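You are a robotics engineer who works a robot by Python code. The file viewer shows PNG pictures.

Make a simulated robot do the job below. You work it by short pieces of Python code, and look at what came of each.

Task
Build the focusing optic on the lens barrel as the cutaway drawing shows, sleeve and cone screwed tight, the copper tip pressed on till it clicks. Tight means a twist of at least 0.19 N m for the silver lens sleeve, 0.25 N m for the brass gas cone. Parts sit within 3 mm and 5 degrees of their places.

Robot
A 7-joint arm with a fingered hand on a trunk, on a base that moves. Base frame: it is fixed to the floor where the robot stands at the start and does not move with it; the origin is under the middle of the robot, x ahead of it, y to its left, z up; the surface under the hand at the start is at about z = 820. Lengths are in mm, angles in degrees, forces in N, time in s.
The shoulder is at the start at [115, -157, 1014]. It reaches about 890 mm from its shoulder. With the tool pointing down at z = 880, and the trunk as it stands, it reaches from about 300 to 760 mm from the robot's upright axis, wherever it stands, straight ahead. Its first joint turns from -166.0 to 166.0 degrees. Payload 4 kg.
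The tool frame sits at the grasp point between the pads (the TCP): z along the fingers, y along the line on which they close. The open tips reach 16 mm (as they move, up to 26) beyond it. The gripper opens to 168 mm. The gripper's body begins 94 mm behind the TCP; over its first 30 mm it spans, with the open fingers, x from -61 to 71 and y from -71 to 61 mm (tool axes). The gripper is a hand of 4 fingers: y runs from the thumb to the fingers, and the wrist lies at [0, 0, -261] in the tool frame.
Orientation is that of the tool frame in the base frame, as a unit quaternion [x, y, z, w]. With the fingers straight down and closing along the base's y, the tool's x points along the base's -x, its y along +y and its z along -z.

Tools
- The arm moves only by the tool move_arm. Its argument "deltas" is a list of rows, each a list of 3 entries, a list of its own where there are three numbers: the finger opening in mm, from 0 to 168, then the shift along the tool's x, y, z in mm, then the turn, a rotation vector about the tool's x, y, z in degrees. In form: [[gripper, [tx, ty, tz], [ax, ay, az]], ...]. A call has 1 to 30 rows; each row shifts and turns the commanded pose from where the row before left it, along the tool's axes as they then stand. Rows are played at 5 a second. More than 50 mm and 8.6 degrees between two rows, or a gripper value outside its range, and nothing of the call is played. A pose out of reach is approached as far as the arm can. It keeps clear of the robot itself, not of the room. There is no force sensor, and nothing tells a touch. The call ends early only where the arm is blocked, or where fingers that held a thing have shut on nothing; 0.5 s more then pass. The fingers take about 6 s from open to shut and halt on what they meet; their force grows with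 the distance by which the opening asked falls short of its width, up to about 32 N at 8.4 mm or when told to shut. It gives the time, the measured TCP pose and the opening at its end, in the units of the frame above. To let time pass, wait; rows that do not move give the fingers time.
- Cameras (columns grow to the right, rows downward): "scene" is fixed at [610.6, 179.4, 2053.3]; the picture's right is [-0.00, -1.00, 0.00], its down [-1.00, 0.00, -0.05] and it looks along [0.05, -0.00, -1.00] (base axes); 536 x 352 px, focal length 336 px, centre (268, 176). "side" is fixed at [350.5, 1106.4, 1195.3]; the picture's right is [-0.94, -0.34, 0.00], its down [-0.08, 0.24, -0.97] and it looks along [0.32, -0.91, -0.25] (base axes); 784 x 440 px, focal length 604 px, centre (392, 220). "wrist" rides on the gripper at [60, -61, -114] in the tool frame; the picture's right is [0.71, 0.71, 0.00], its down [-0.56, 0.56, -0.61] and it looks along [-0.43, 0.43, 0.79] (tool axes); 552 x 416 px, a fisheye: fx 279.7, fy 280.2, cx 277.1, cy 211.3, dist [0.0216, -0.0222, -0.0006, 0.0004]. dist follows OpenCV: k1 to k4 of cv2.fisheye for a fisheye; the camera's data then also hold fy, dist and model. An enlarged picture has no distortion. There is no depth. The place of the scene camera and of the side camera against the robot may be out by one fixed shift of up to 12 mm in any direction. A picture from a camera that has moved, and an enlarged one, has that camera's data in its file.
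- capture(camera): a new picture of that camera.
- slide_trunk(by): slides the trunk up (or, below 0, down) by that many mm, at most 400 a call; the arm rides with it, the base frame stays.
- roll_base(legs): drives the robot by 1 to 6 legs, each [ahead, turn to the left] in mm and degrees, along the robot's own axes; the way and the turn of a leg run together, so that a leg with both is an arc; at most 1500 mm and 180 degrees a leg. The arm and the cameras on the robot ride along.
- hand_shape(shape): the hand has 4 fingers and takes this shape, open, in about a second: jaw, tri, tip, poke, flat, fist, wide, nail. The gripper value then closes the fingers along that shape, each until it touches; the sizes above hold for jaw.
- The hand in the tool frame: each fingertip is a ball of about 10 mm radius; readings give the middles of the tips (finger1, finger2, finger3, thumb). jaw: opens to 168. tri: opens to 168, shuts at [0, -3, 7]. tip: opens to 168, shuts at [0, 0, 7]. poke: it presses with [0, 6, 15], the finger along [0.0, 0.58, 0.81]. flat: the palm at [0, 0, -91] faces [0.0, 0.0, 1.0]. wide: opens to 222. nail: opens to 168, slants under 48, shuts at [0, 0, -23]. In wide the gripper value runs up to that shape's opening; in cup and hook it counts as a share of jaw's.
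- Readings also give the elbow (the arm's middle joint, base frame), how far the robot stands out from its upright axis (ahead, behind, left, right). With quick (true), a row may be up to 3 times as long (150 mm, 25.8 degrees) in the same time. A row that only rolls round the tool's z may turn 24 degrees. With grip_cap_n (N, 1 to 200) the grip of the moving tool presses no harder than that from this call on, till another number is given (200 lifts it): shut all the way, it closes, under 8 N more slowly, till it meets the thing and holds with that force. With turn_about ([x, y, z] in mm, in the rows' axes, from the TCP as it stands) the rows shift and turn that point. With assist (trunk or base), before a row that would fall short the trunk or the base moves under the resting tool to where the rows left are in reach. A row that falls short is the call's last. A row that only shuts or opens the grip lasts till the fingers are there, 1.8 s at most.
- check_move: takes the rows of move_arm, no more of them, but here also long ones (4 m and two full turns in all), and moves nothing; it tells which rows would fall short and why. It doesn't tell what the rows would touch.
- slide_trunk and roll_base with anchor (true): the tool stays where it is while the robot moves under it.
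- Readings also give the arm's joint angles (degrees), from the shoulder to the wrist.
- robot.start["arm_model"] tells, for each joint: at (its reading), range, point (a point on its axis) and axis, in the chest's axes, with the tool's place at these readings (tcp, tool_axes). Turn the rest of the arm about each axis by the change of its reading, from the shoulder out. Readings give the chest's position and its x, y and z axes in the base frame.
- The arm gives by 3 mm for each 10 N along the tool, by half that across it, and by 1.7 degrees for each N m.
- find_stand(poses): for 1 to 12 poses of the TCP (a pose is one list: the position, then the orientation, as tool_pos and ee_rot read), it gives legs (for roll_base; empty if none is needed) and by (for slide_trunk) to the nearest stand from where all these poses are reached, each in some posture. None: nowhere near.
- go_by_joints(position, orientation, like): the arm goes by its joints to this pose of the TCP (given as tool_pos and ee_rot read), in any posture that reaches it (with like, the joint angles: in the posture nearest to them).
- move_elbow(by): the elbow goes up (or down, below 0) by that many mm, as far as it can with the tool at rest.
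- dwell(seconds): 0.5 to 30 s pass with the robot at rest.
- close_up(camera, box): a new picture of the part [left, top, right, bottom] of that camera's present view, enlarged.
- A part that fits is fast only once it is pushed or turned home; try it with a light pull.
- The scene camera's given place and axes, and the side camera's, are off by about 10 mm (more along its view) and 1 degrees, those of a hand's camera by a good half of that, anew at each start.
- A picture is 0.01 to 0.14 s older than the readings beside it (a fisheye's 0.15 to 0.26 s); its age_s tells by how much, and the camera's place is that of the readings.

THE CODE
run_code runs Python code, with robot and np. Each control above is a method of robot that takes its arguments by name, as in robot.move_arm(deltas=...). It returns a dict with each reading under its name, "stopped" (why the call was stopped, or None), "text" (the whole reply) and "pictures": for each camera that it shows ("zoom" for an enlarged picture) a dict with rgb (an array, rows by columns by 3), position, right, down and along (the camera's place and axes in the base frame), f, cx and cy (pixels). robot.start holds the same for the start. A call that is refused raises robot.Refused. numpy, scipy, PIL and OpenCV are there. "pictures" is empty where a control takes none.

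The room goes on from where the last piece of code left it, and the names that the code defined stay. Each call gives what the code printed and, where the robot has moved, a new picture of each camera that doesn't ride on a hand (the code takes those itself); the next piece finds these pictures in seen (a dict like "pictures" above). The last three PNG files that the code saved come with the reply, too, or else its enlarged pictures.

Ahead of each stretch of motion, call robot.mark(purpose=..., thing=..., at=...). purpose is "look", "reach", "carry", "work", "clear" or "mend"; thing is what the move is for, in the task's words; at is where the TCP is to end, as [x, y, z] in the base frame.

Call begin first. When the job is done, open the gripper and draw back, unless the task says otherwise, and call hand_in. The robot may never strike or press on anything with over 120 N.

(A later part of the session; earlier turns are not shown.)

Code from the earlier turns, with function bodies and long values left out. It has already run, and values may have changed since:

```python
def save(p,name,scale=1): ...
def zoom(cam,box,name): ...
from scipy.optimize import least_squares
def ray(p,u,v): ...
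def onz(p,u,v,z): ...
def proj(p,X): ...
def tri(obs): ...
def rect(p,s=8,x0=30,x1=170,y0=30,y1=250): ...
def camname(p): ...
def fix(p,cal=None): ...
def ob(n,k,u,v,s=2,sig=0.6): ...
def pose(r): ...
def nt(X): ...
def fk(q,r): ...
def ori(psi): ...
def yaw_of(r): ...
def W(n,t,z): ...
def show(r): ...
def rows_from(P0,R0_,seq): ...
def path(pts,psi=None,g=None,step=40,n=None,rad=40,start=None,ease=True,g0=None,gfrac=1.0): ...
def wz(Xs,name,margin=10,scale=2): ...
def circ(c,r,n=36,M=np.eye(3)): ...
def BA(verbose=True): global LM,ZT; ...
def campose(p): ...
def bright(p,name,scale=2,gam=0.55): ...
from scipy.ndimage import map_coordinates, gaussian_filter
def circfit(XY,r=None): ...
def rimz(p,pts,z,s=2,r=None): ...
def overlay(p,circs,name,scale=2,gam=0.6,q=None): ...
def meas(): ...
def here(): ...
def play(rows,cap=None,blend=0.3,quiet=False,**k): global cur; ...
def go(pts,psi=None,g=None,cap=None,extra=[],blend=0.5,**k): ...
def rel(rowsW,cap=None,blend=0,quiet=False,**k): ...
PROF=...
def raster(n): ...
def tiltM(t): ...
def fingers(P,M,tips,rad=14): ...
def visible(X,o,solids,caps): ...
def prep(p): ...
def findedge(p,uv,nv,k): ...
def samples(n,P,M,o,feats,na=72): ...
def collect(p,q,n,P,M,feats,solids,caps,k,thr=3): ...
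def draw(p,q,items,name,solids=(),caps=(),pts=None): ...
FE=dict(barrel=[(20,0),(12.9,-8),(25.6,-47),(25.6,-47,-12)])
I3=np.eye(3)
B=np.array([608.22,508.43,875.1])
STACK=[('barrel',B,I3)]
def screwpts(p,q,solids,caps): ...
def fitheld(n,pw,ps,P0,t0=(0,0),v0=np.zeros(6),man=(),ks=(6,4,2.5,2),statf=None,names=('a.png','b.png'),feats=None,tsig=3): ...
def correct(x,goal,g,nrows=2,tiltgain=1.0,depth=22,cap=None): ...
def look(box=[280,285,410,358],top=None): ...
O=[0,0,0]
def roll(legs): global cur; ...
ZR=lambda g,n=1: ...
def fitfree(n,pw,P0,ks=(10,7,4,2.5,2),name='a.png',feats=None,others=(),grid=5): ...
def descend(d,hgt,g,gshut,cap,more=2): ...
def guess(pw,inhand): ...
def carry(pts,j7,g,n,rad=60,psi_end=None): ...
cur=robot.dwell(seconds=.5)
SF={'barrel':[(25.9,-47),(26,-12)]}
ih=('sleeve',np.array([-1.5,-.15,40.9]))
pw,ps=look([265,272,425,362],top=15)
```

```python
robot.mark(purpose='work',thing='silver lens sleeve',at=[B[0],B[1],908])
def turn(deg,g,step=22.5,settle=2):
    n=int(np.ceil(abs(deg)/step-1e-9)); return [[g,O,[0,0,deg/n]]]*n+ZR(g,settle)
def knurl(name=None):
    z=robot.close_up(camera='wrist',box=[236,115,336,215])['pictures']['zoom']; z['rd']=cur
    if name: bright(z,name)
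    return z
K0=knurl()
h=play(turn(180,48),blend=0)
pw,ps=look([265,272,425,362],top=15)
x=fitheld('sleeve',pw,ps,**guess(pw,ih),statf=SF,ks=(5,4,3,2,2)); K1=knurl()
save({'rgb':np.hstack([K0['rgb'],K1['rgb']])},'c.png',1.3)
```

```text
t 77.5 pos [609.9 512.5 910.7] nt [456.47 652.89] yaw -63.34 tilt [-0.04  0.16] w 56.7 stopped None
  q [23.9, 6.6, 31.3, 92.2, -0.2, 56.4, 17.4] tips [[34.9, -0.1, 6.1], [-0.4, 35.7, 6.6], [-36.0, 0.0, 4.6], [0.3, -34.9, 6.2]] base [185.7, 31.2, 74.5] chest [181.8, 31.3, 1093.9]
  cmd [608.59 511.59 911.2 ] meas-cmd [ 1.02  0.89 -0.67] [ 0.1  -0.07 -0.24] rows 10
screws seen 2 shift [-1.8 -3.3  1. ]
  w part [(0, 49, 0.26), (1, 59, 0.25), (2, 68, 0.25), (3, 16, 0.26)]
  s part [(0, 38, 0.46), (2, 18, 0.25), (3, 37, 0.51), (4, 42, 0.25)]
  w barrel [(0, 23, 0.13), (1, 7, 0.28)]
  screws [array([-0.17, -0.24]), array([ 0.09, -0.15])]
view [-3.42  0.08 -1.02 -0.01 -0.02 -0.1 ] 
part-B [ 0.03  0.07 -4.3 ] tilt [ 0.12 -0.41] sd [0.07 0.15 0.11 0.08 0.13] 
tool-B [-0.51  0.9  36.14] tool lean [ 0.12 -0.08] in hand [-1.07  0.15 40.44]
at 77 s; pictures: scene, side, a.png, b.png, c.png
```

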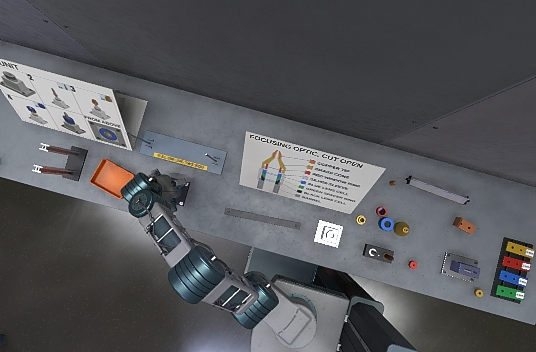

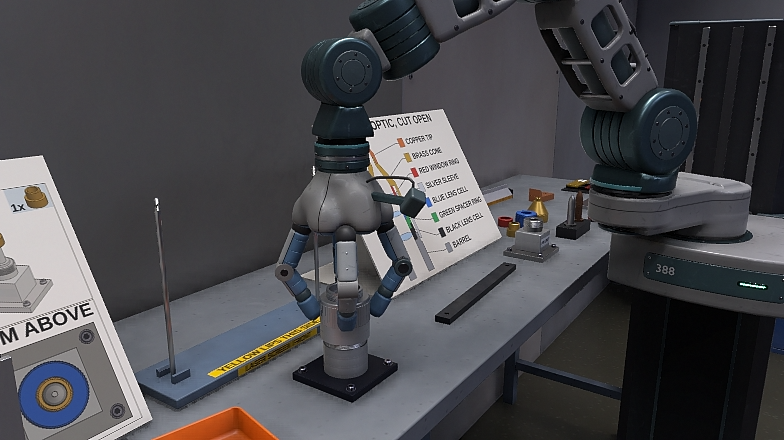

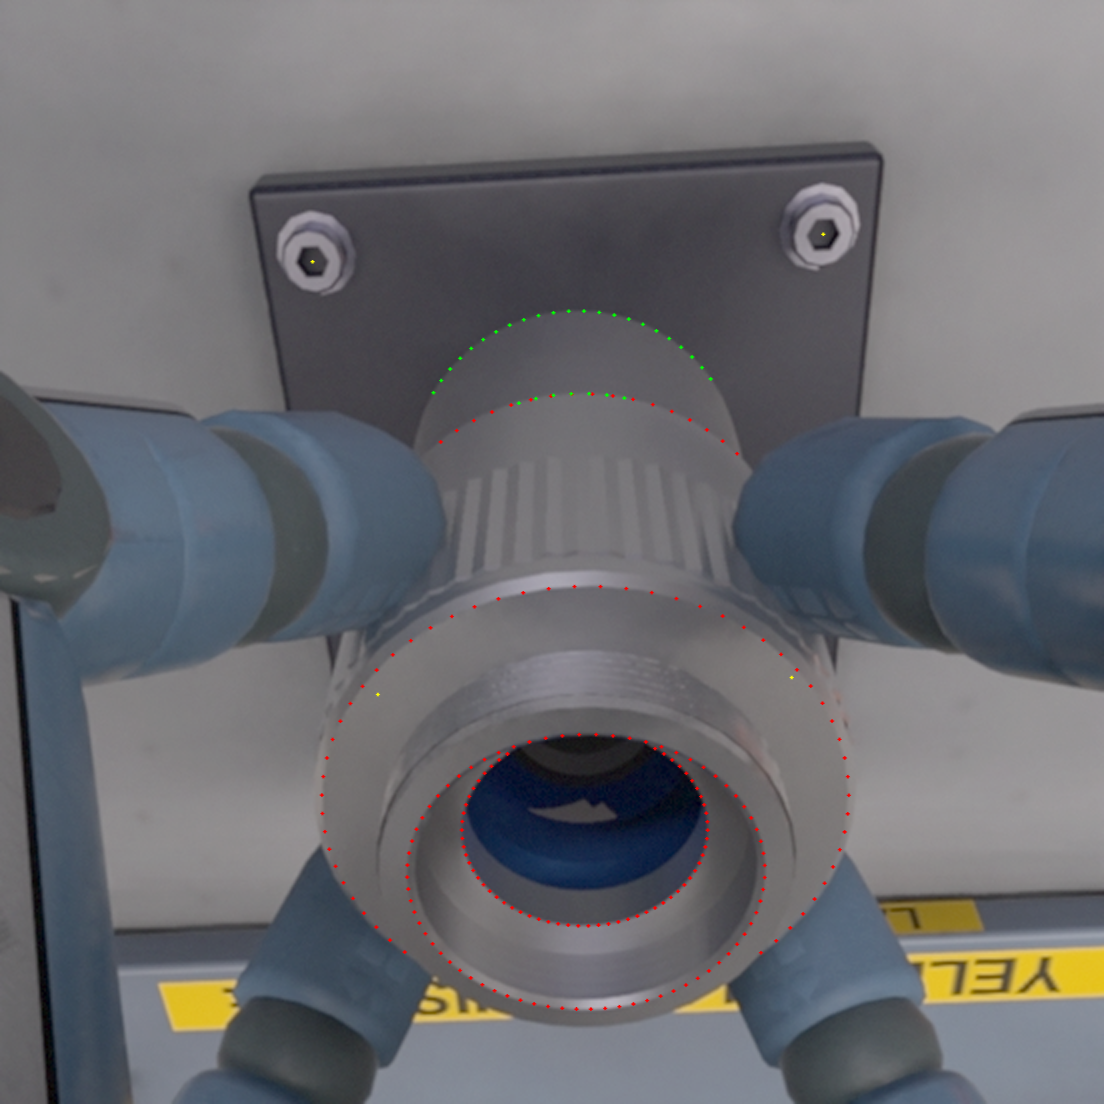

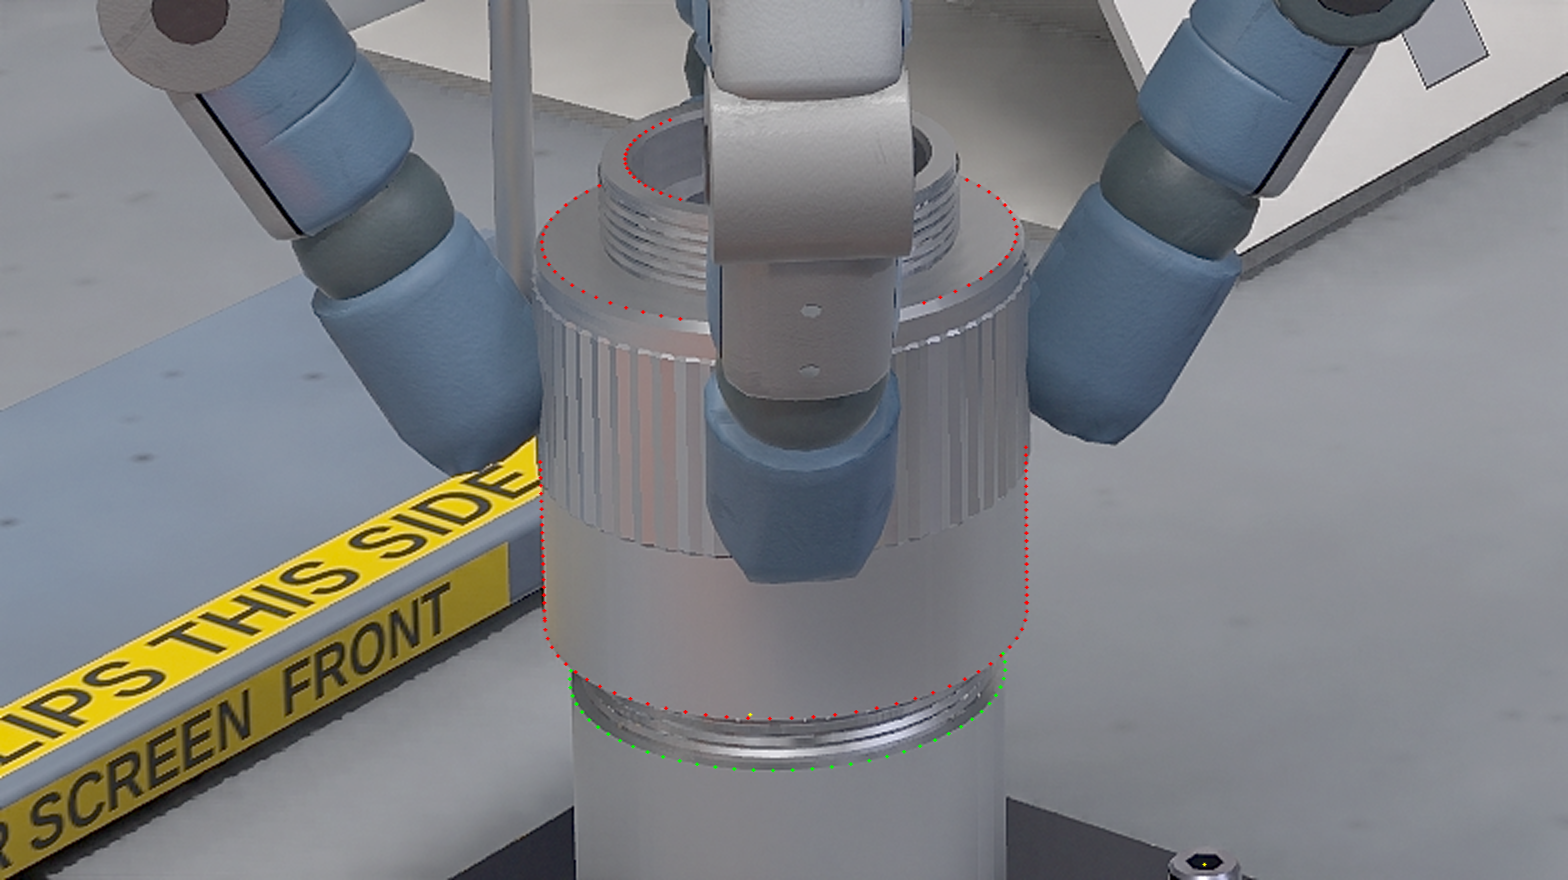

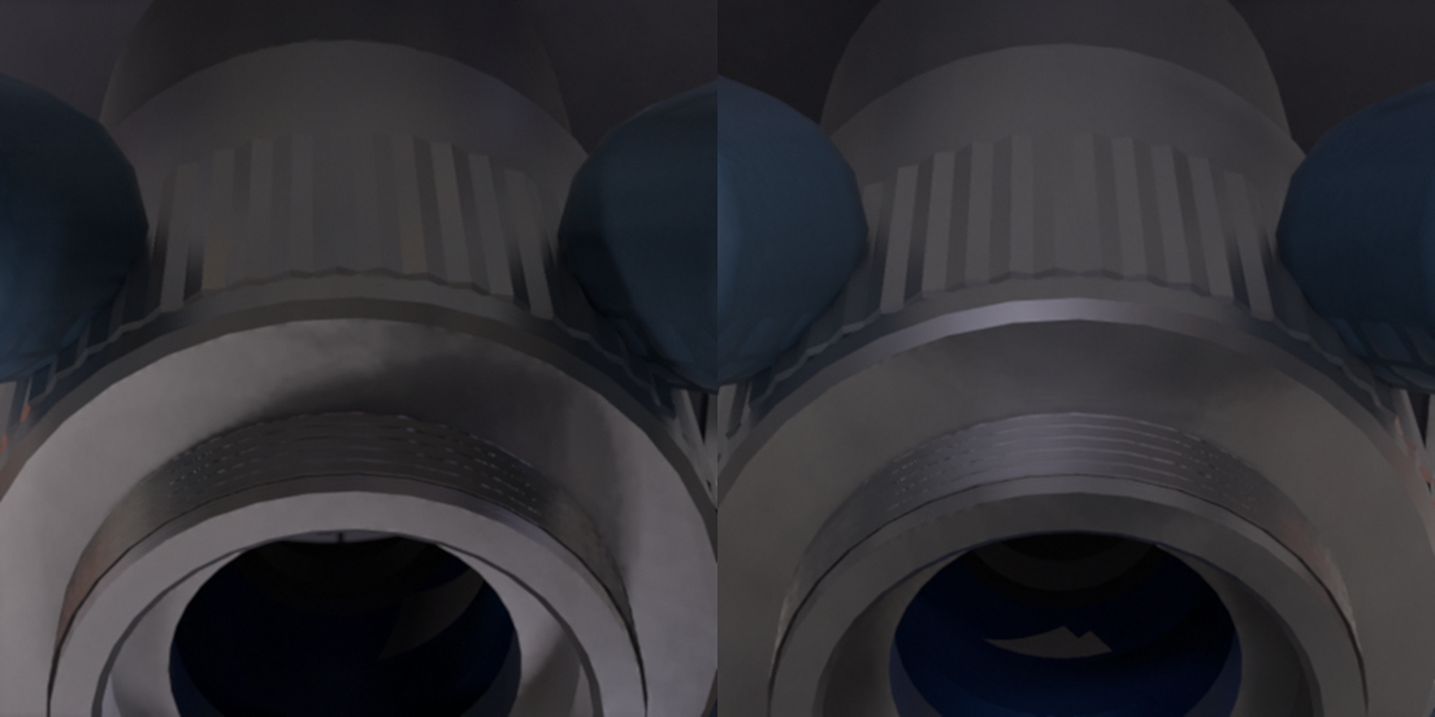

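```python
def height(n,z0,box=[280,283,410,356],name='b.png'):
    ps=robot.close_up(camera='side',box=box)['pictures']['zoom']; q=fix(ps); P,M=pose(cur); caps=fingers(P+[-1.2,-3.6,1],M,cur['fingertips'],14); y=np.array([0,z0],float); L=np.array([.91,.415,0])
    at=lambda y:B+L*y[0]+[0,0,y[1]]
    for k in(6,4,2.5,2):
        sol=STACK+[(n,at(y),I3)]; X,e,nv,I=collect(ps,q,n,at(y),I3,FE[n],sol,caps,k)
        s=least_squares(lambda y:((proj(q,at(y)+X)-e)*nv).sum(1),y,loss='cauchy',f_scale=.7); y=s.x
    print(n,'side offset %.2f height %.2f'%tuple(y),len(X),np.median(np.abs(s.fun)).round(2))
    if name: draw(ps,q,[(n,at(y),I3,FE[n])],name,sol,caps)
    return y[1]
z=height('sleeve',-4.3)
h=play(turn(146,48),blend=0); z=height('sleeve',z-.6); K2=knurl()
h=play([[72,O,O],[72,O,O]]+turn(-326,72,23.5,0)+[[72,[0,0,.3],O]],blend=0); z=height('sleeve',z)
save({'rgb':np.hstack([K1['rgb'],K2['rgb']])},'c.png',1.3)
```

```text
sleeve side offset -0.03 height -4.21 125 0.51
t 79.8 pos [610.4 512.  910.3] nt [457.09 652.54] yaw 150.57 tilt [ 0.27 -0.31] w 56.4 stopped None
  q [6.3, 30.2, 34.6, 86.8, 0.6, 58.5, 156.8] tips [[34.9, -0.1, 6.1], [-0.4, 35.7, 6.6], [-36.0, 0.0, 4.6], [0.3, -34.9, 6.2]] base [185.7, 31.2, 74.5] chest [182.1, 31.4, 1093.9]
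  cmd [608.59 511.59 911.2 ] meas-cmd [ 2.16  0.07 -1.48] [-0.33 -0.4  -0.33] rows 9
sleeve side offset -0.06 height -4.70 159 0.23
t 84.2 pos [610.7 511.5 910.8] nt [457.5  652.13] yaw 116.91 tilt [-0.12 -0.2 ] w 71.0 stopped None
  q [45.8, -23.6, 33.5, 88.8, 0.0, 57.9, -154.6] tips [[46.1, -0.1, 7.4], [-0.6, 46.0, 6.6], [-45.5, -0.1, 7.2], [0.5, -45.4, 7.7]] base [185.7, 31.2, 74.5] chest [181.9, 31.3, 1094.0]
  cmd [608.59 511.59 910.9 ] meas-cmd [ 0.9  -1.02 -0.38] [-0.28  0.01 -0.  ] rows 17
sleeve side offset -0.05 height -4.84 126 0.44
at 84 s; pictures: scene, side, b.png, c.png
```

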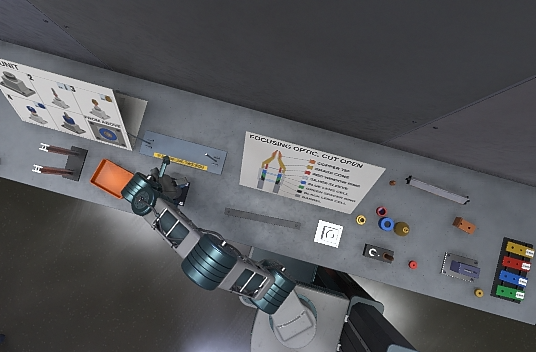

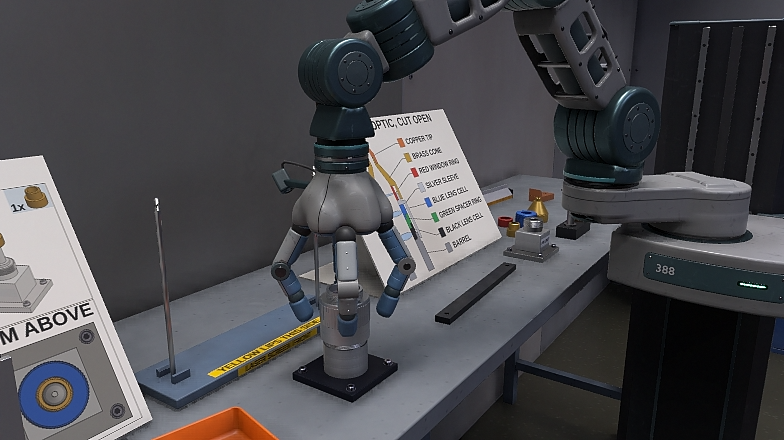

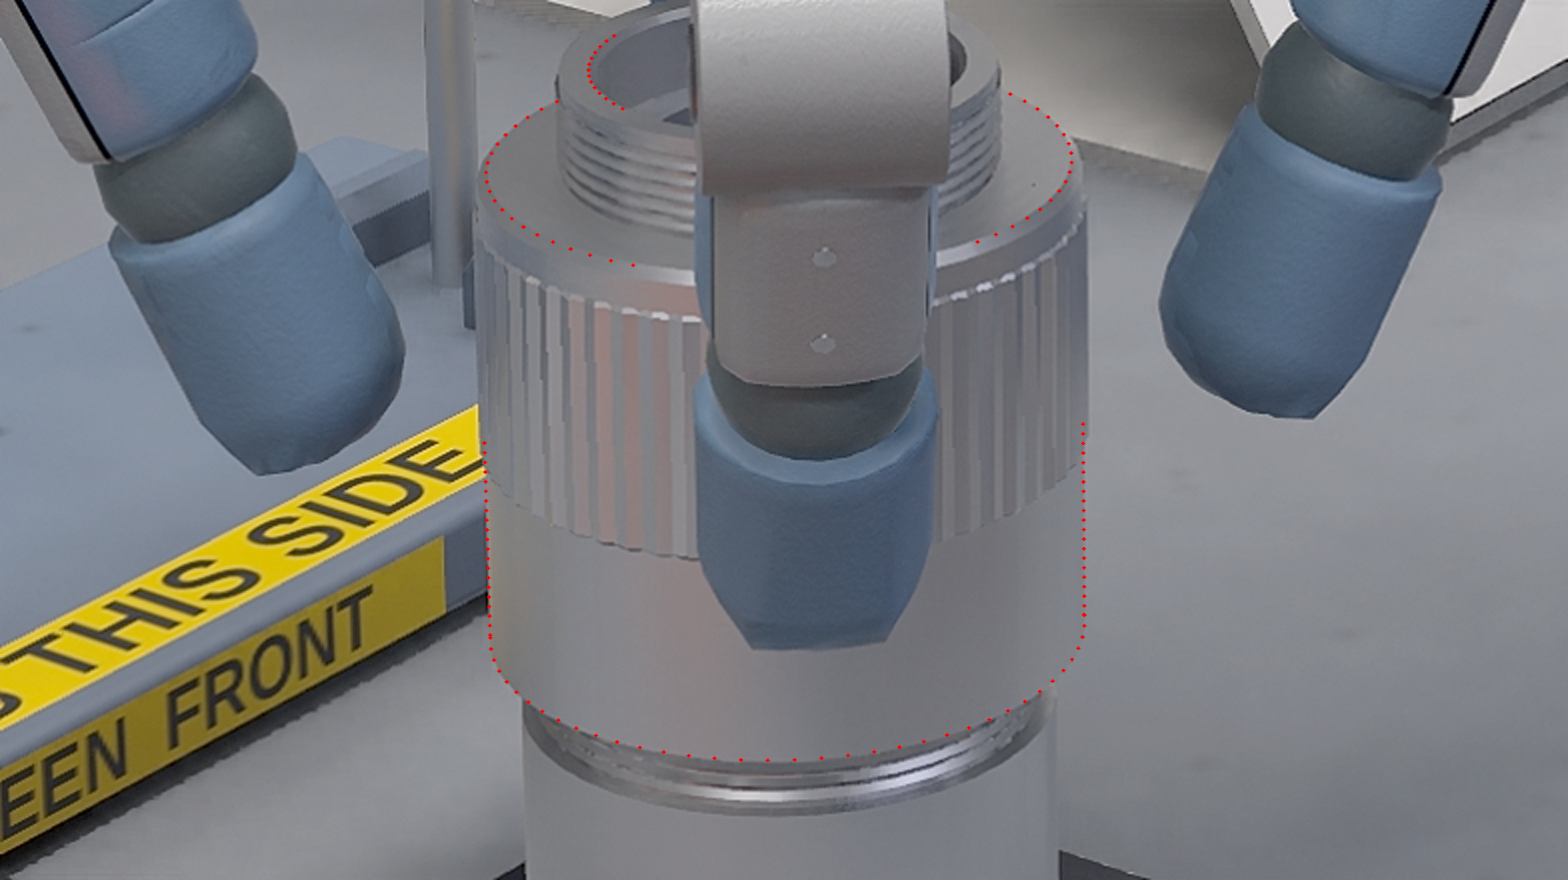

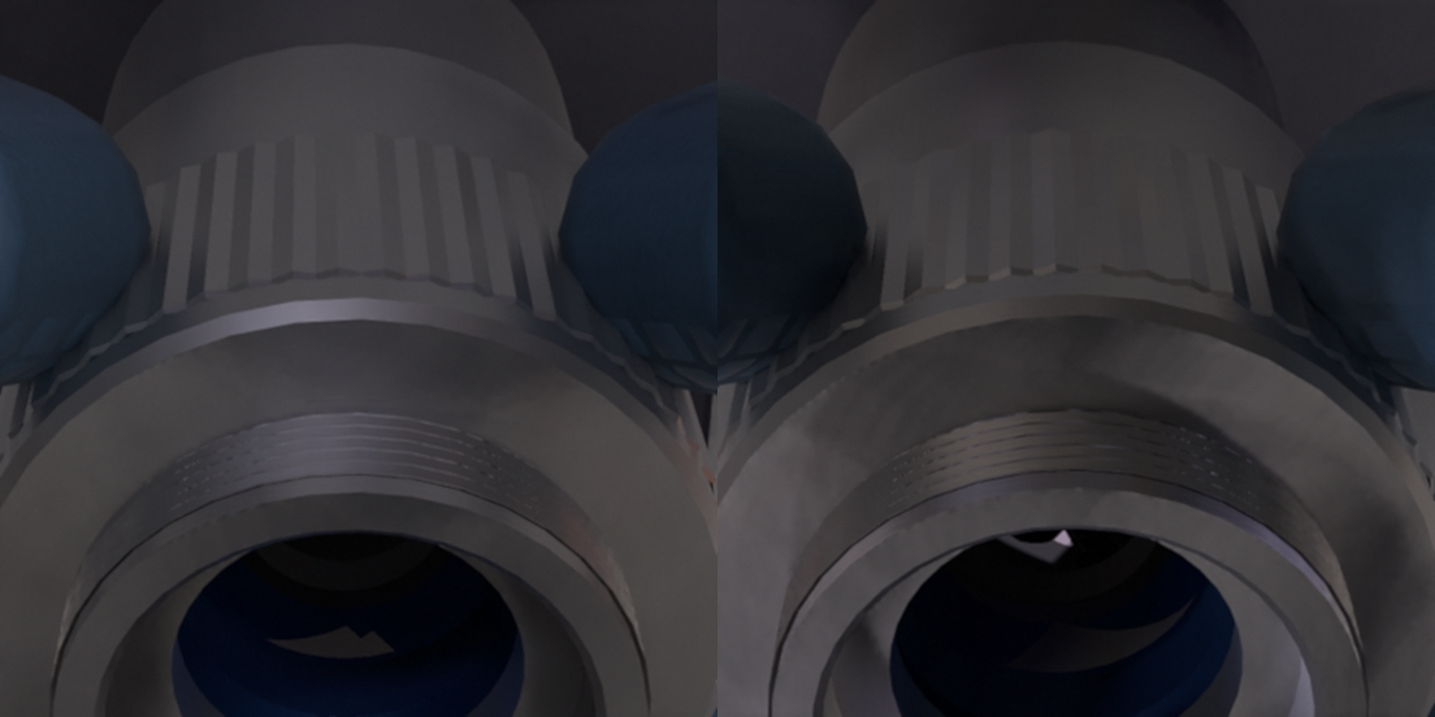

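```python
def stroke(n,z,deg,gs,cap):
    play(ZR(gs,2)+[[gs,[0,0,.7],O]],cap=cap,blend=0,quiet=True); k0=knurl()
    play(turn(deg,gs,23.5,1),blend=0); k1=knurl()
    save({'rgb':np.hstack([k0['rgb'],k1['rgb']])},'c.png',1.3)
    return height(n,z-deg/240)
def rewind(deg,go_):
    play(ZR(go_,2)+turn(-deg,go_,23.5,0)+[[go_,[0,0,.66],O]],blend=0,quiet=True)
z1=stroke('sleeve',z,326,48,15)
if z-z1>1.1 and not cur['stopped']:
    rewind(326,72); z=stroke('sleeve',z1,326,48,15)
else: z=z1
```

```text
cmd [608.59 511.59 910.2 ] meas-cmd [ 1.02 -0.47 -1.1 ] [-0.27  0.02 -0.25] rows 3
t 89.1 pos [609.3 512.3 907.4] nt [455.95 652.54] yaw 150.45 tilt [-0.22  0.06] w 57.0 stopped None
  q [6.8, 30.0, 34.6, 87.1, -0.3, 58.4, 157.5] tips [[34.6, 0.8, 6.0], [0.2, 34.8, 5.6], [-35.5, 0.2, 5.5], [0.5, -35.7, 5.1]] base [185.7, 31.2, 74.5] chest [183.3, 30.9, 1093.3]
  cmd [608.59 511.59 910.2 ] meas-cmd [ 0.66  0.06 -2.57] [ 0.04  0.08 -0.49] rows 15
sleeve side offset -0.06 height -6.06 169 0.25
  cmd [608.59 511.59 909.54] meas-cmd [ 0.96 -0.42 -1.24] [-0.32 -0.07 -0.02] rows 17
  cmd [608.59 511.59 908.84] meas-cmd [ 0.28  0.69 -1.1 ] [-0.26 -0.06 -0.13] rows 3
t 98.4 pos [609.1 511.  907.6] nt [456.09 651.23] yaw 150.82 tilt [-0.25 -0.05] w 55.9 stopped None
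  q [8.0, 28.3, 34.5, 87.6, -0.2, 58.0, 157.5] tips [[35.1, -0.4, 5.0], [-0.3, 35.7, 5.2], [-34.9, -0.1, 6.2], [0.1, -36.5, 6.3]] base [185.7, 31.2, 74.5] chest [182.8, 30.8, 1092.9]
  cmd [608.59 511.59 908.84] meas-cmd [ 0.57 -0.82 -1.88] [-0.09  0.05 -0.1 ] rows 15
sleeve side offset -0.04 height -7.41 167 0.24
at 98 s; pictures: scene, side, c.png, b.png
```

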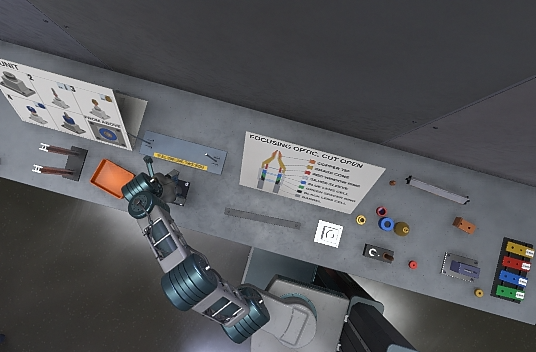

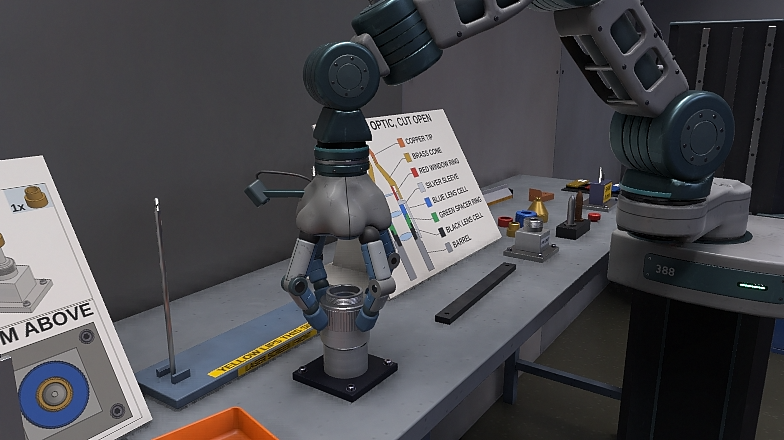

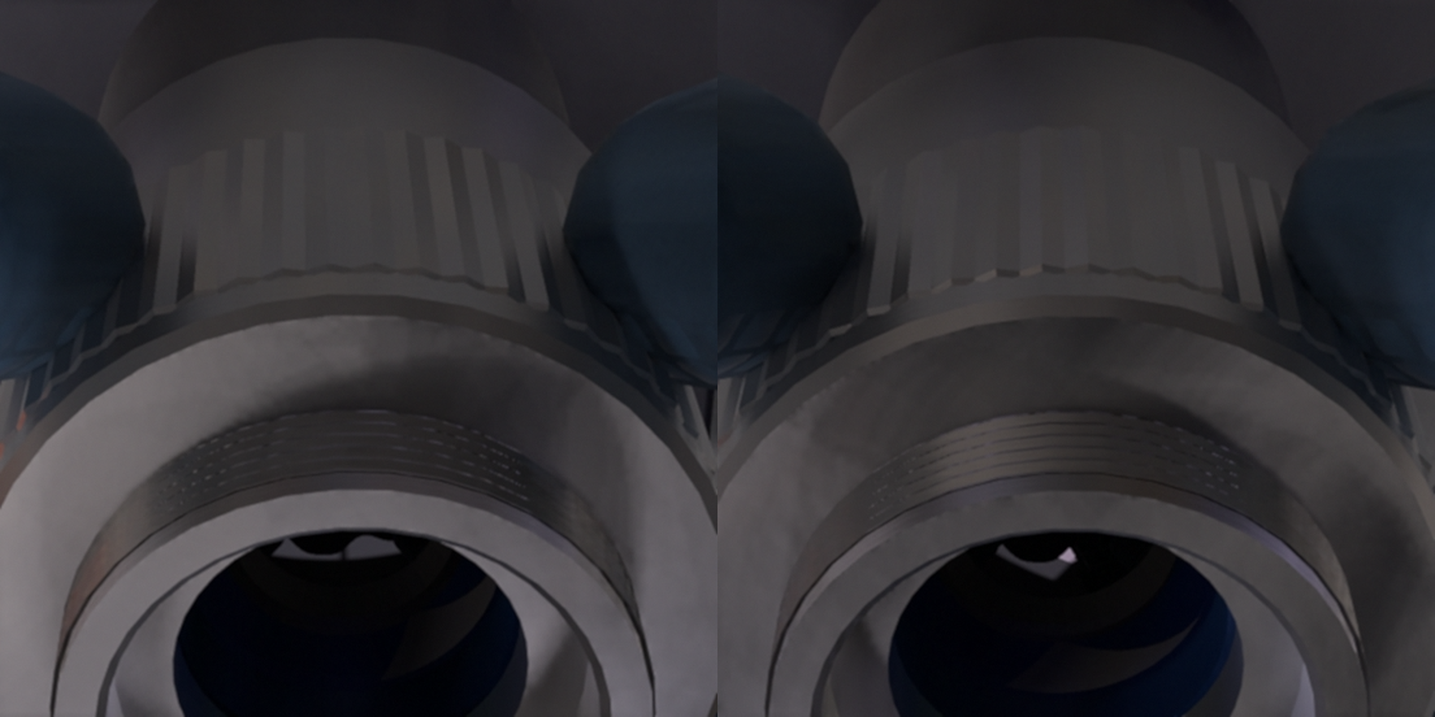

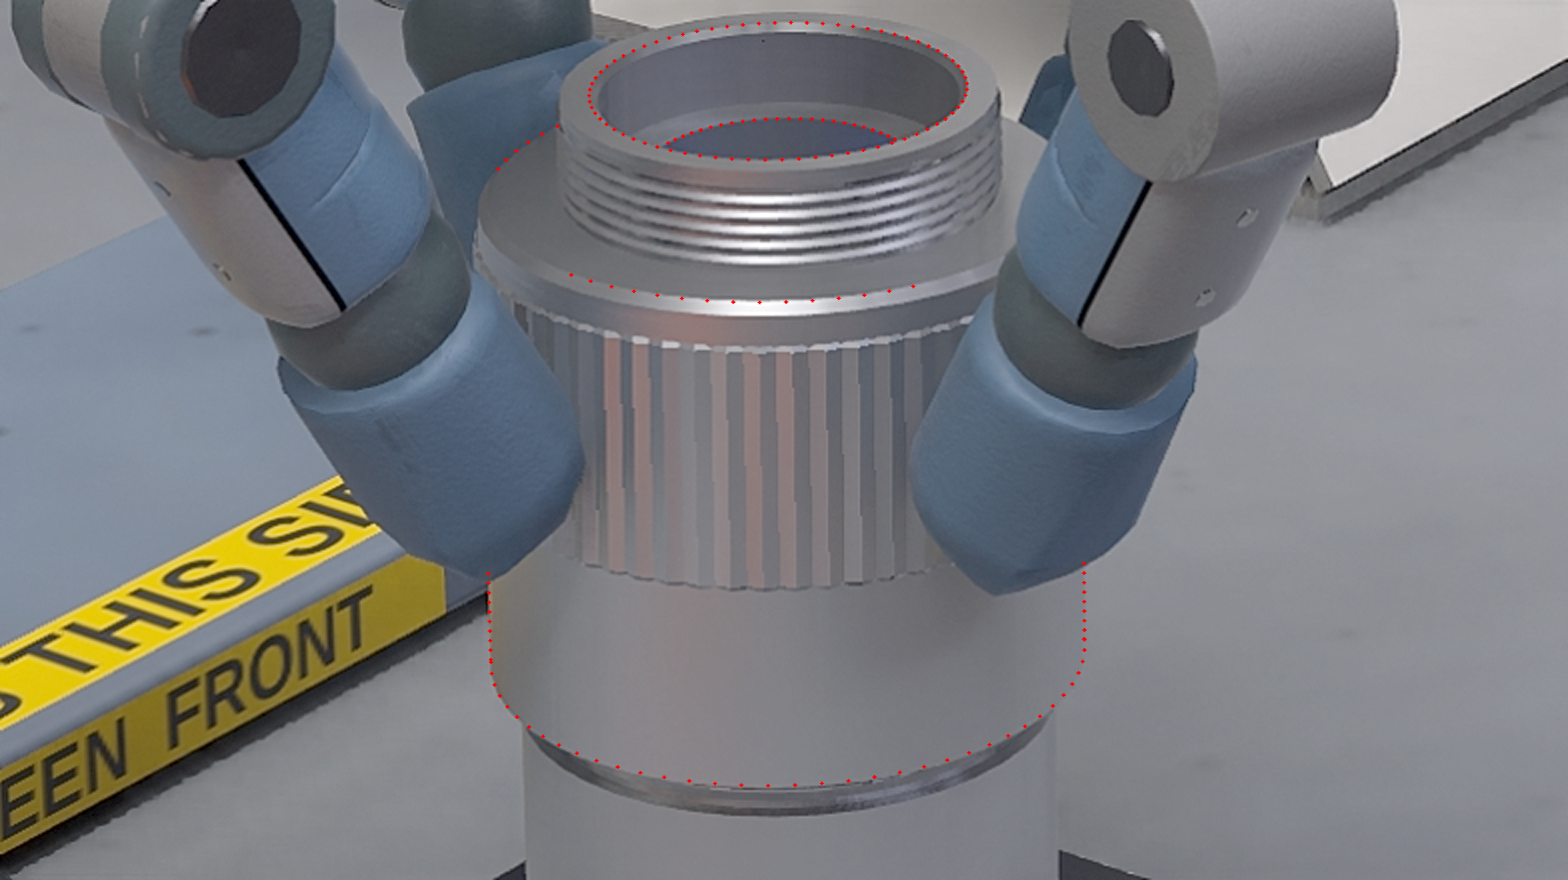

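```python
rewind(326,72)
play(ZR(48,2),cap=15,blend=0,quiet=True)
def profile(p,c,r,zs,half=24):
    q=fix(p); b=np.arctan2(*(q['position']-c)[1::-1]); a=np.radians(np.arange(-half,half,.1)); G_=prep(p).mean(2)
    v=np.mean([map_coordinates(G_,(proj(q,c+np.stack([r*np.cos(b+a),r*np.sin(b+a),z+0*a],1))-.5).T[::-1],order=1) for z in zs],0)
    return np.degrees(a),v
def handprof(ihv,r,zs):
    p=knurl(); Pt,Mt=campose(p); q=fix(p); a=np.radians(np.arange(-24,24,.1)); G_=prep(p).mean(2); b=np.radians(-45)
    v=np.mean([map_coordinates(G_,(proj(q,Pt+(ihv+np.stack([r*np.cos(b+a),r*np.sin(b+a),-z+0*a],1))@Mt.T)-.5).T[::-1],order=1) for z in zs],0)
    return np.degrees(a),v,p
def phase(a,v,per):
    g=np.abs(np.gradient(gaussian_filter(v,1.5))); g=g/(gaussian_filter(g,40)+.02); g=(g-g.mean())*np.hanning(len(g))
    c=(g*np.exp(2j*np.pi*a/per)).sum(); return np.angle(c)/2/np.pi*per,abs(c)
a,v,k0=handprof(np.array([-1.1,-.1,40.5]),29,np.arange(28,42))
pers=np.arange(2,8,.02); amp=[phase(a,v,p_)[1] for p_ in pers]; print([(round(pers[i],2),round(amp[i])) for i in range(1,len(pers)-1) if amp[i]>amp[i-1] and amp[i]>amp[i+1]])
play(turn(90,48,18,2),blend=0)
a,v2,k1=handprof(np.array([-1.1,-.1,40.5]),29,np.arange(28,42))
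per=pers[int(np.argmax(amp))]; print(per,phase(a,v,per),phase(a,v2,per))
z=height('sleeve',z-.37); save({'rgb':np.hstack([k0['rgb'],k1['rgb']])},'c.png',1.3)
```

```text
cmd [608.58 511.59 908.18] meas-cmd [ 0.06 -0.92 -1.54] [-0.31 -0.06  0.1 ] rows 17
  cmd [608.58 511.59 908.18] meas-cmd [ 0.96  0.03 -2.78] [-0.26 -0.07  0.06] rows 2
[(np.float64(2.1), 37), (np.float64(2.64), 29), (np.float64(3.04), 138), (np.float64(3.56), 34), (np.float64(4.46), 26), (np.float64(6.78), 24)]
t 105.7 pos [610.5 512.1 905.2] nt [457.16 652.66] yaw 27.07 tilt [-0.28  0.17] w 53.2 stopped None
  q [35.8, -9.9, 31.9, 92.1, -0.5, 56.0, -68.3] tips [[35.5, 0.1, 6.1], [0.8, 35.2, 5.5], [-35.4, -0.4, 6.6], [-0.4, -35.7, 6.0]] base [185.7, 31.2, 74.5] chest [182.7, 31.0, 1093.4]
  cmd [608.58 511.59 908.18] meas-cmd [ 1.2   0.58 -2.87] [0.11 0.09 0.17] rows 7
3.040000000000001 (np.float64(-1.3611258297713338), np.float64(138.43963522395515)) (np.float64(1.1360414972499406), np.float64(128.91362462408156))
sleeve side offset -0.05 height -7.82 127 0.47
at 106 s; pictures: scene, side, b.png, c.png
```

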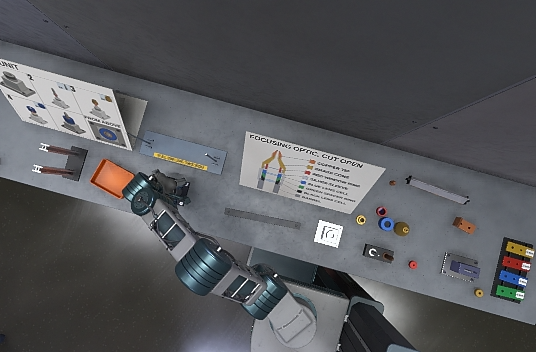

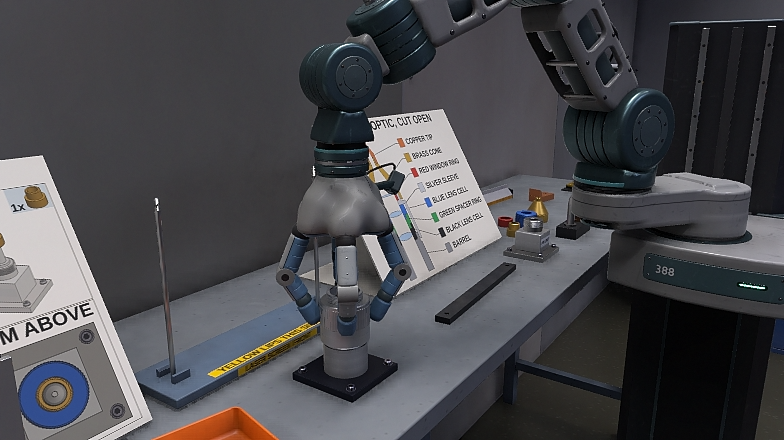

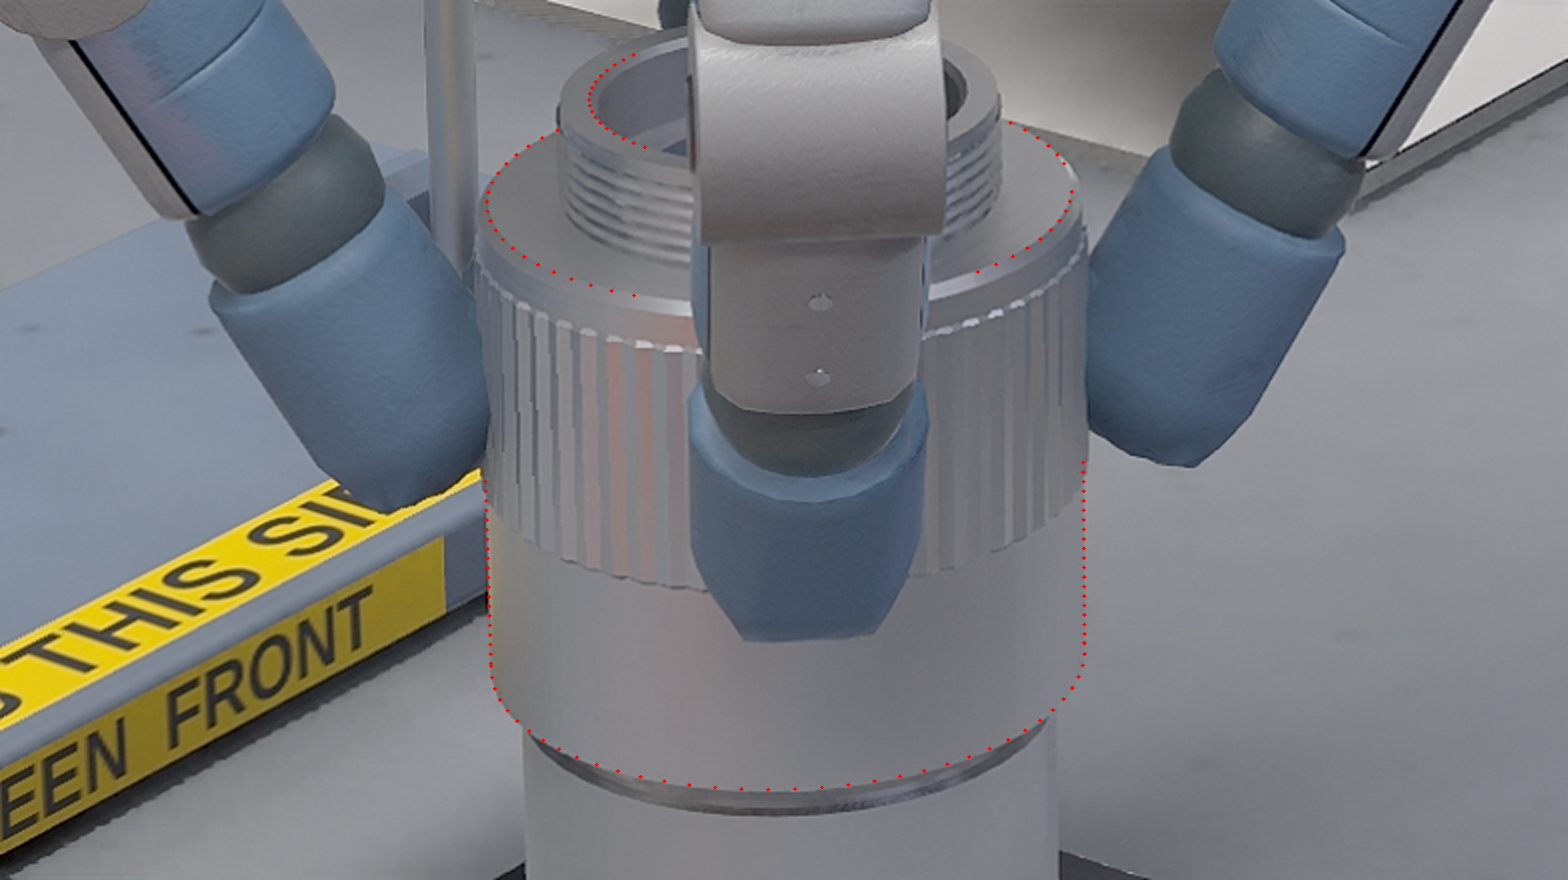

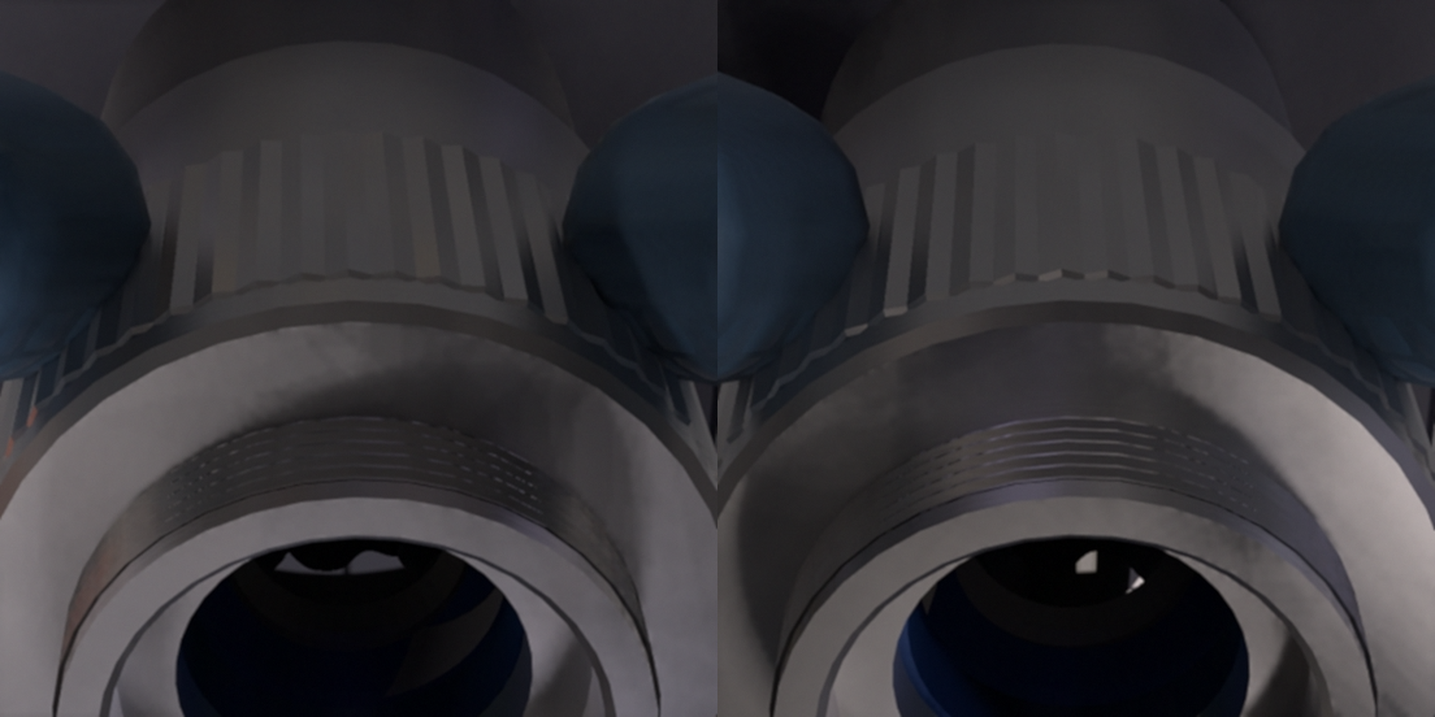

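```python
wrapp=lambda d,p:(d+p/2)%p-p/2
def truepose(n,ihv,statf,box):
    pw,ps=look(box,top=15); return fitheld(n,pw,ps,**guess(pw,(n,ihv)),statf=statf,ks=(4,3,2,2)),pw
ph=phase(a,v2,3.03)[0]; IH=np.array([-1.1,-.1,40.5]); KS=[k1]
for i in range(6):
    play(turn(19.5,48,10,2),blend=0,quiet=True)
    a,v,k=handprof(IH,29,np.arange(28,42)); p_,am=phase(a,v,3.03); d=wrapp(p_-ph,3.03); ph=p_; KS.append(k)
    print('step',i,'yaw',yaw_of(cur),'knurl shift in hand %.2f'%d,round(am),cur['fingertips'],cur['stopped']); z=height('sleeve',z)
    if abs(d)>.5 or cur['stopped']: break
save({'rgb':np.hstack([KS[-2]['rgb'],KS[-1]['rgb']])},'c.png',1.3)
```

```text
cmd [608.58 511.59 908.18] meas-cmd [ 1.12  0.2  -2.9 ] [-0.09  0.06  1.51] rows 4
step 0 yaw 8.832566885917101 knurl shift in hand 0.46 139 [[34.9, 0.2, 6.1], [-0.1, 36.2, 6.0], [-35.4, -0.4, 6.6], [-0.4, -35.7, 6.0]] None
sleeve side offset -0.02 height -7.84 141 0.25
  cmd [608.58 511.59 908.18] meas-cmd [ 1.28  0.09 -2.32] [0.02 0.17 1.87] rows 4
step 1 yaw -10.212483441080572 knurl shift in hand -0.50 130 [[35.9, 0.3, 6.5], [-0.1, 36.2, 6.0], [-35.4, -0.4, 6.6], [-0.4, -35.7, 6.0]] None
sleeve side offset -0.04 height -7.82 163 0.24
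at 108 s; pictures: scene, side, b.png, c.png
```

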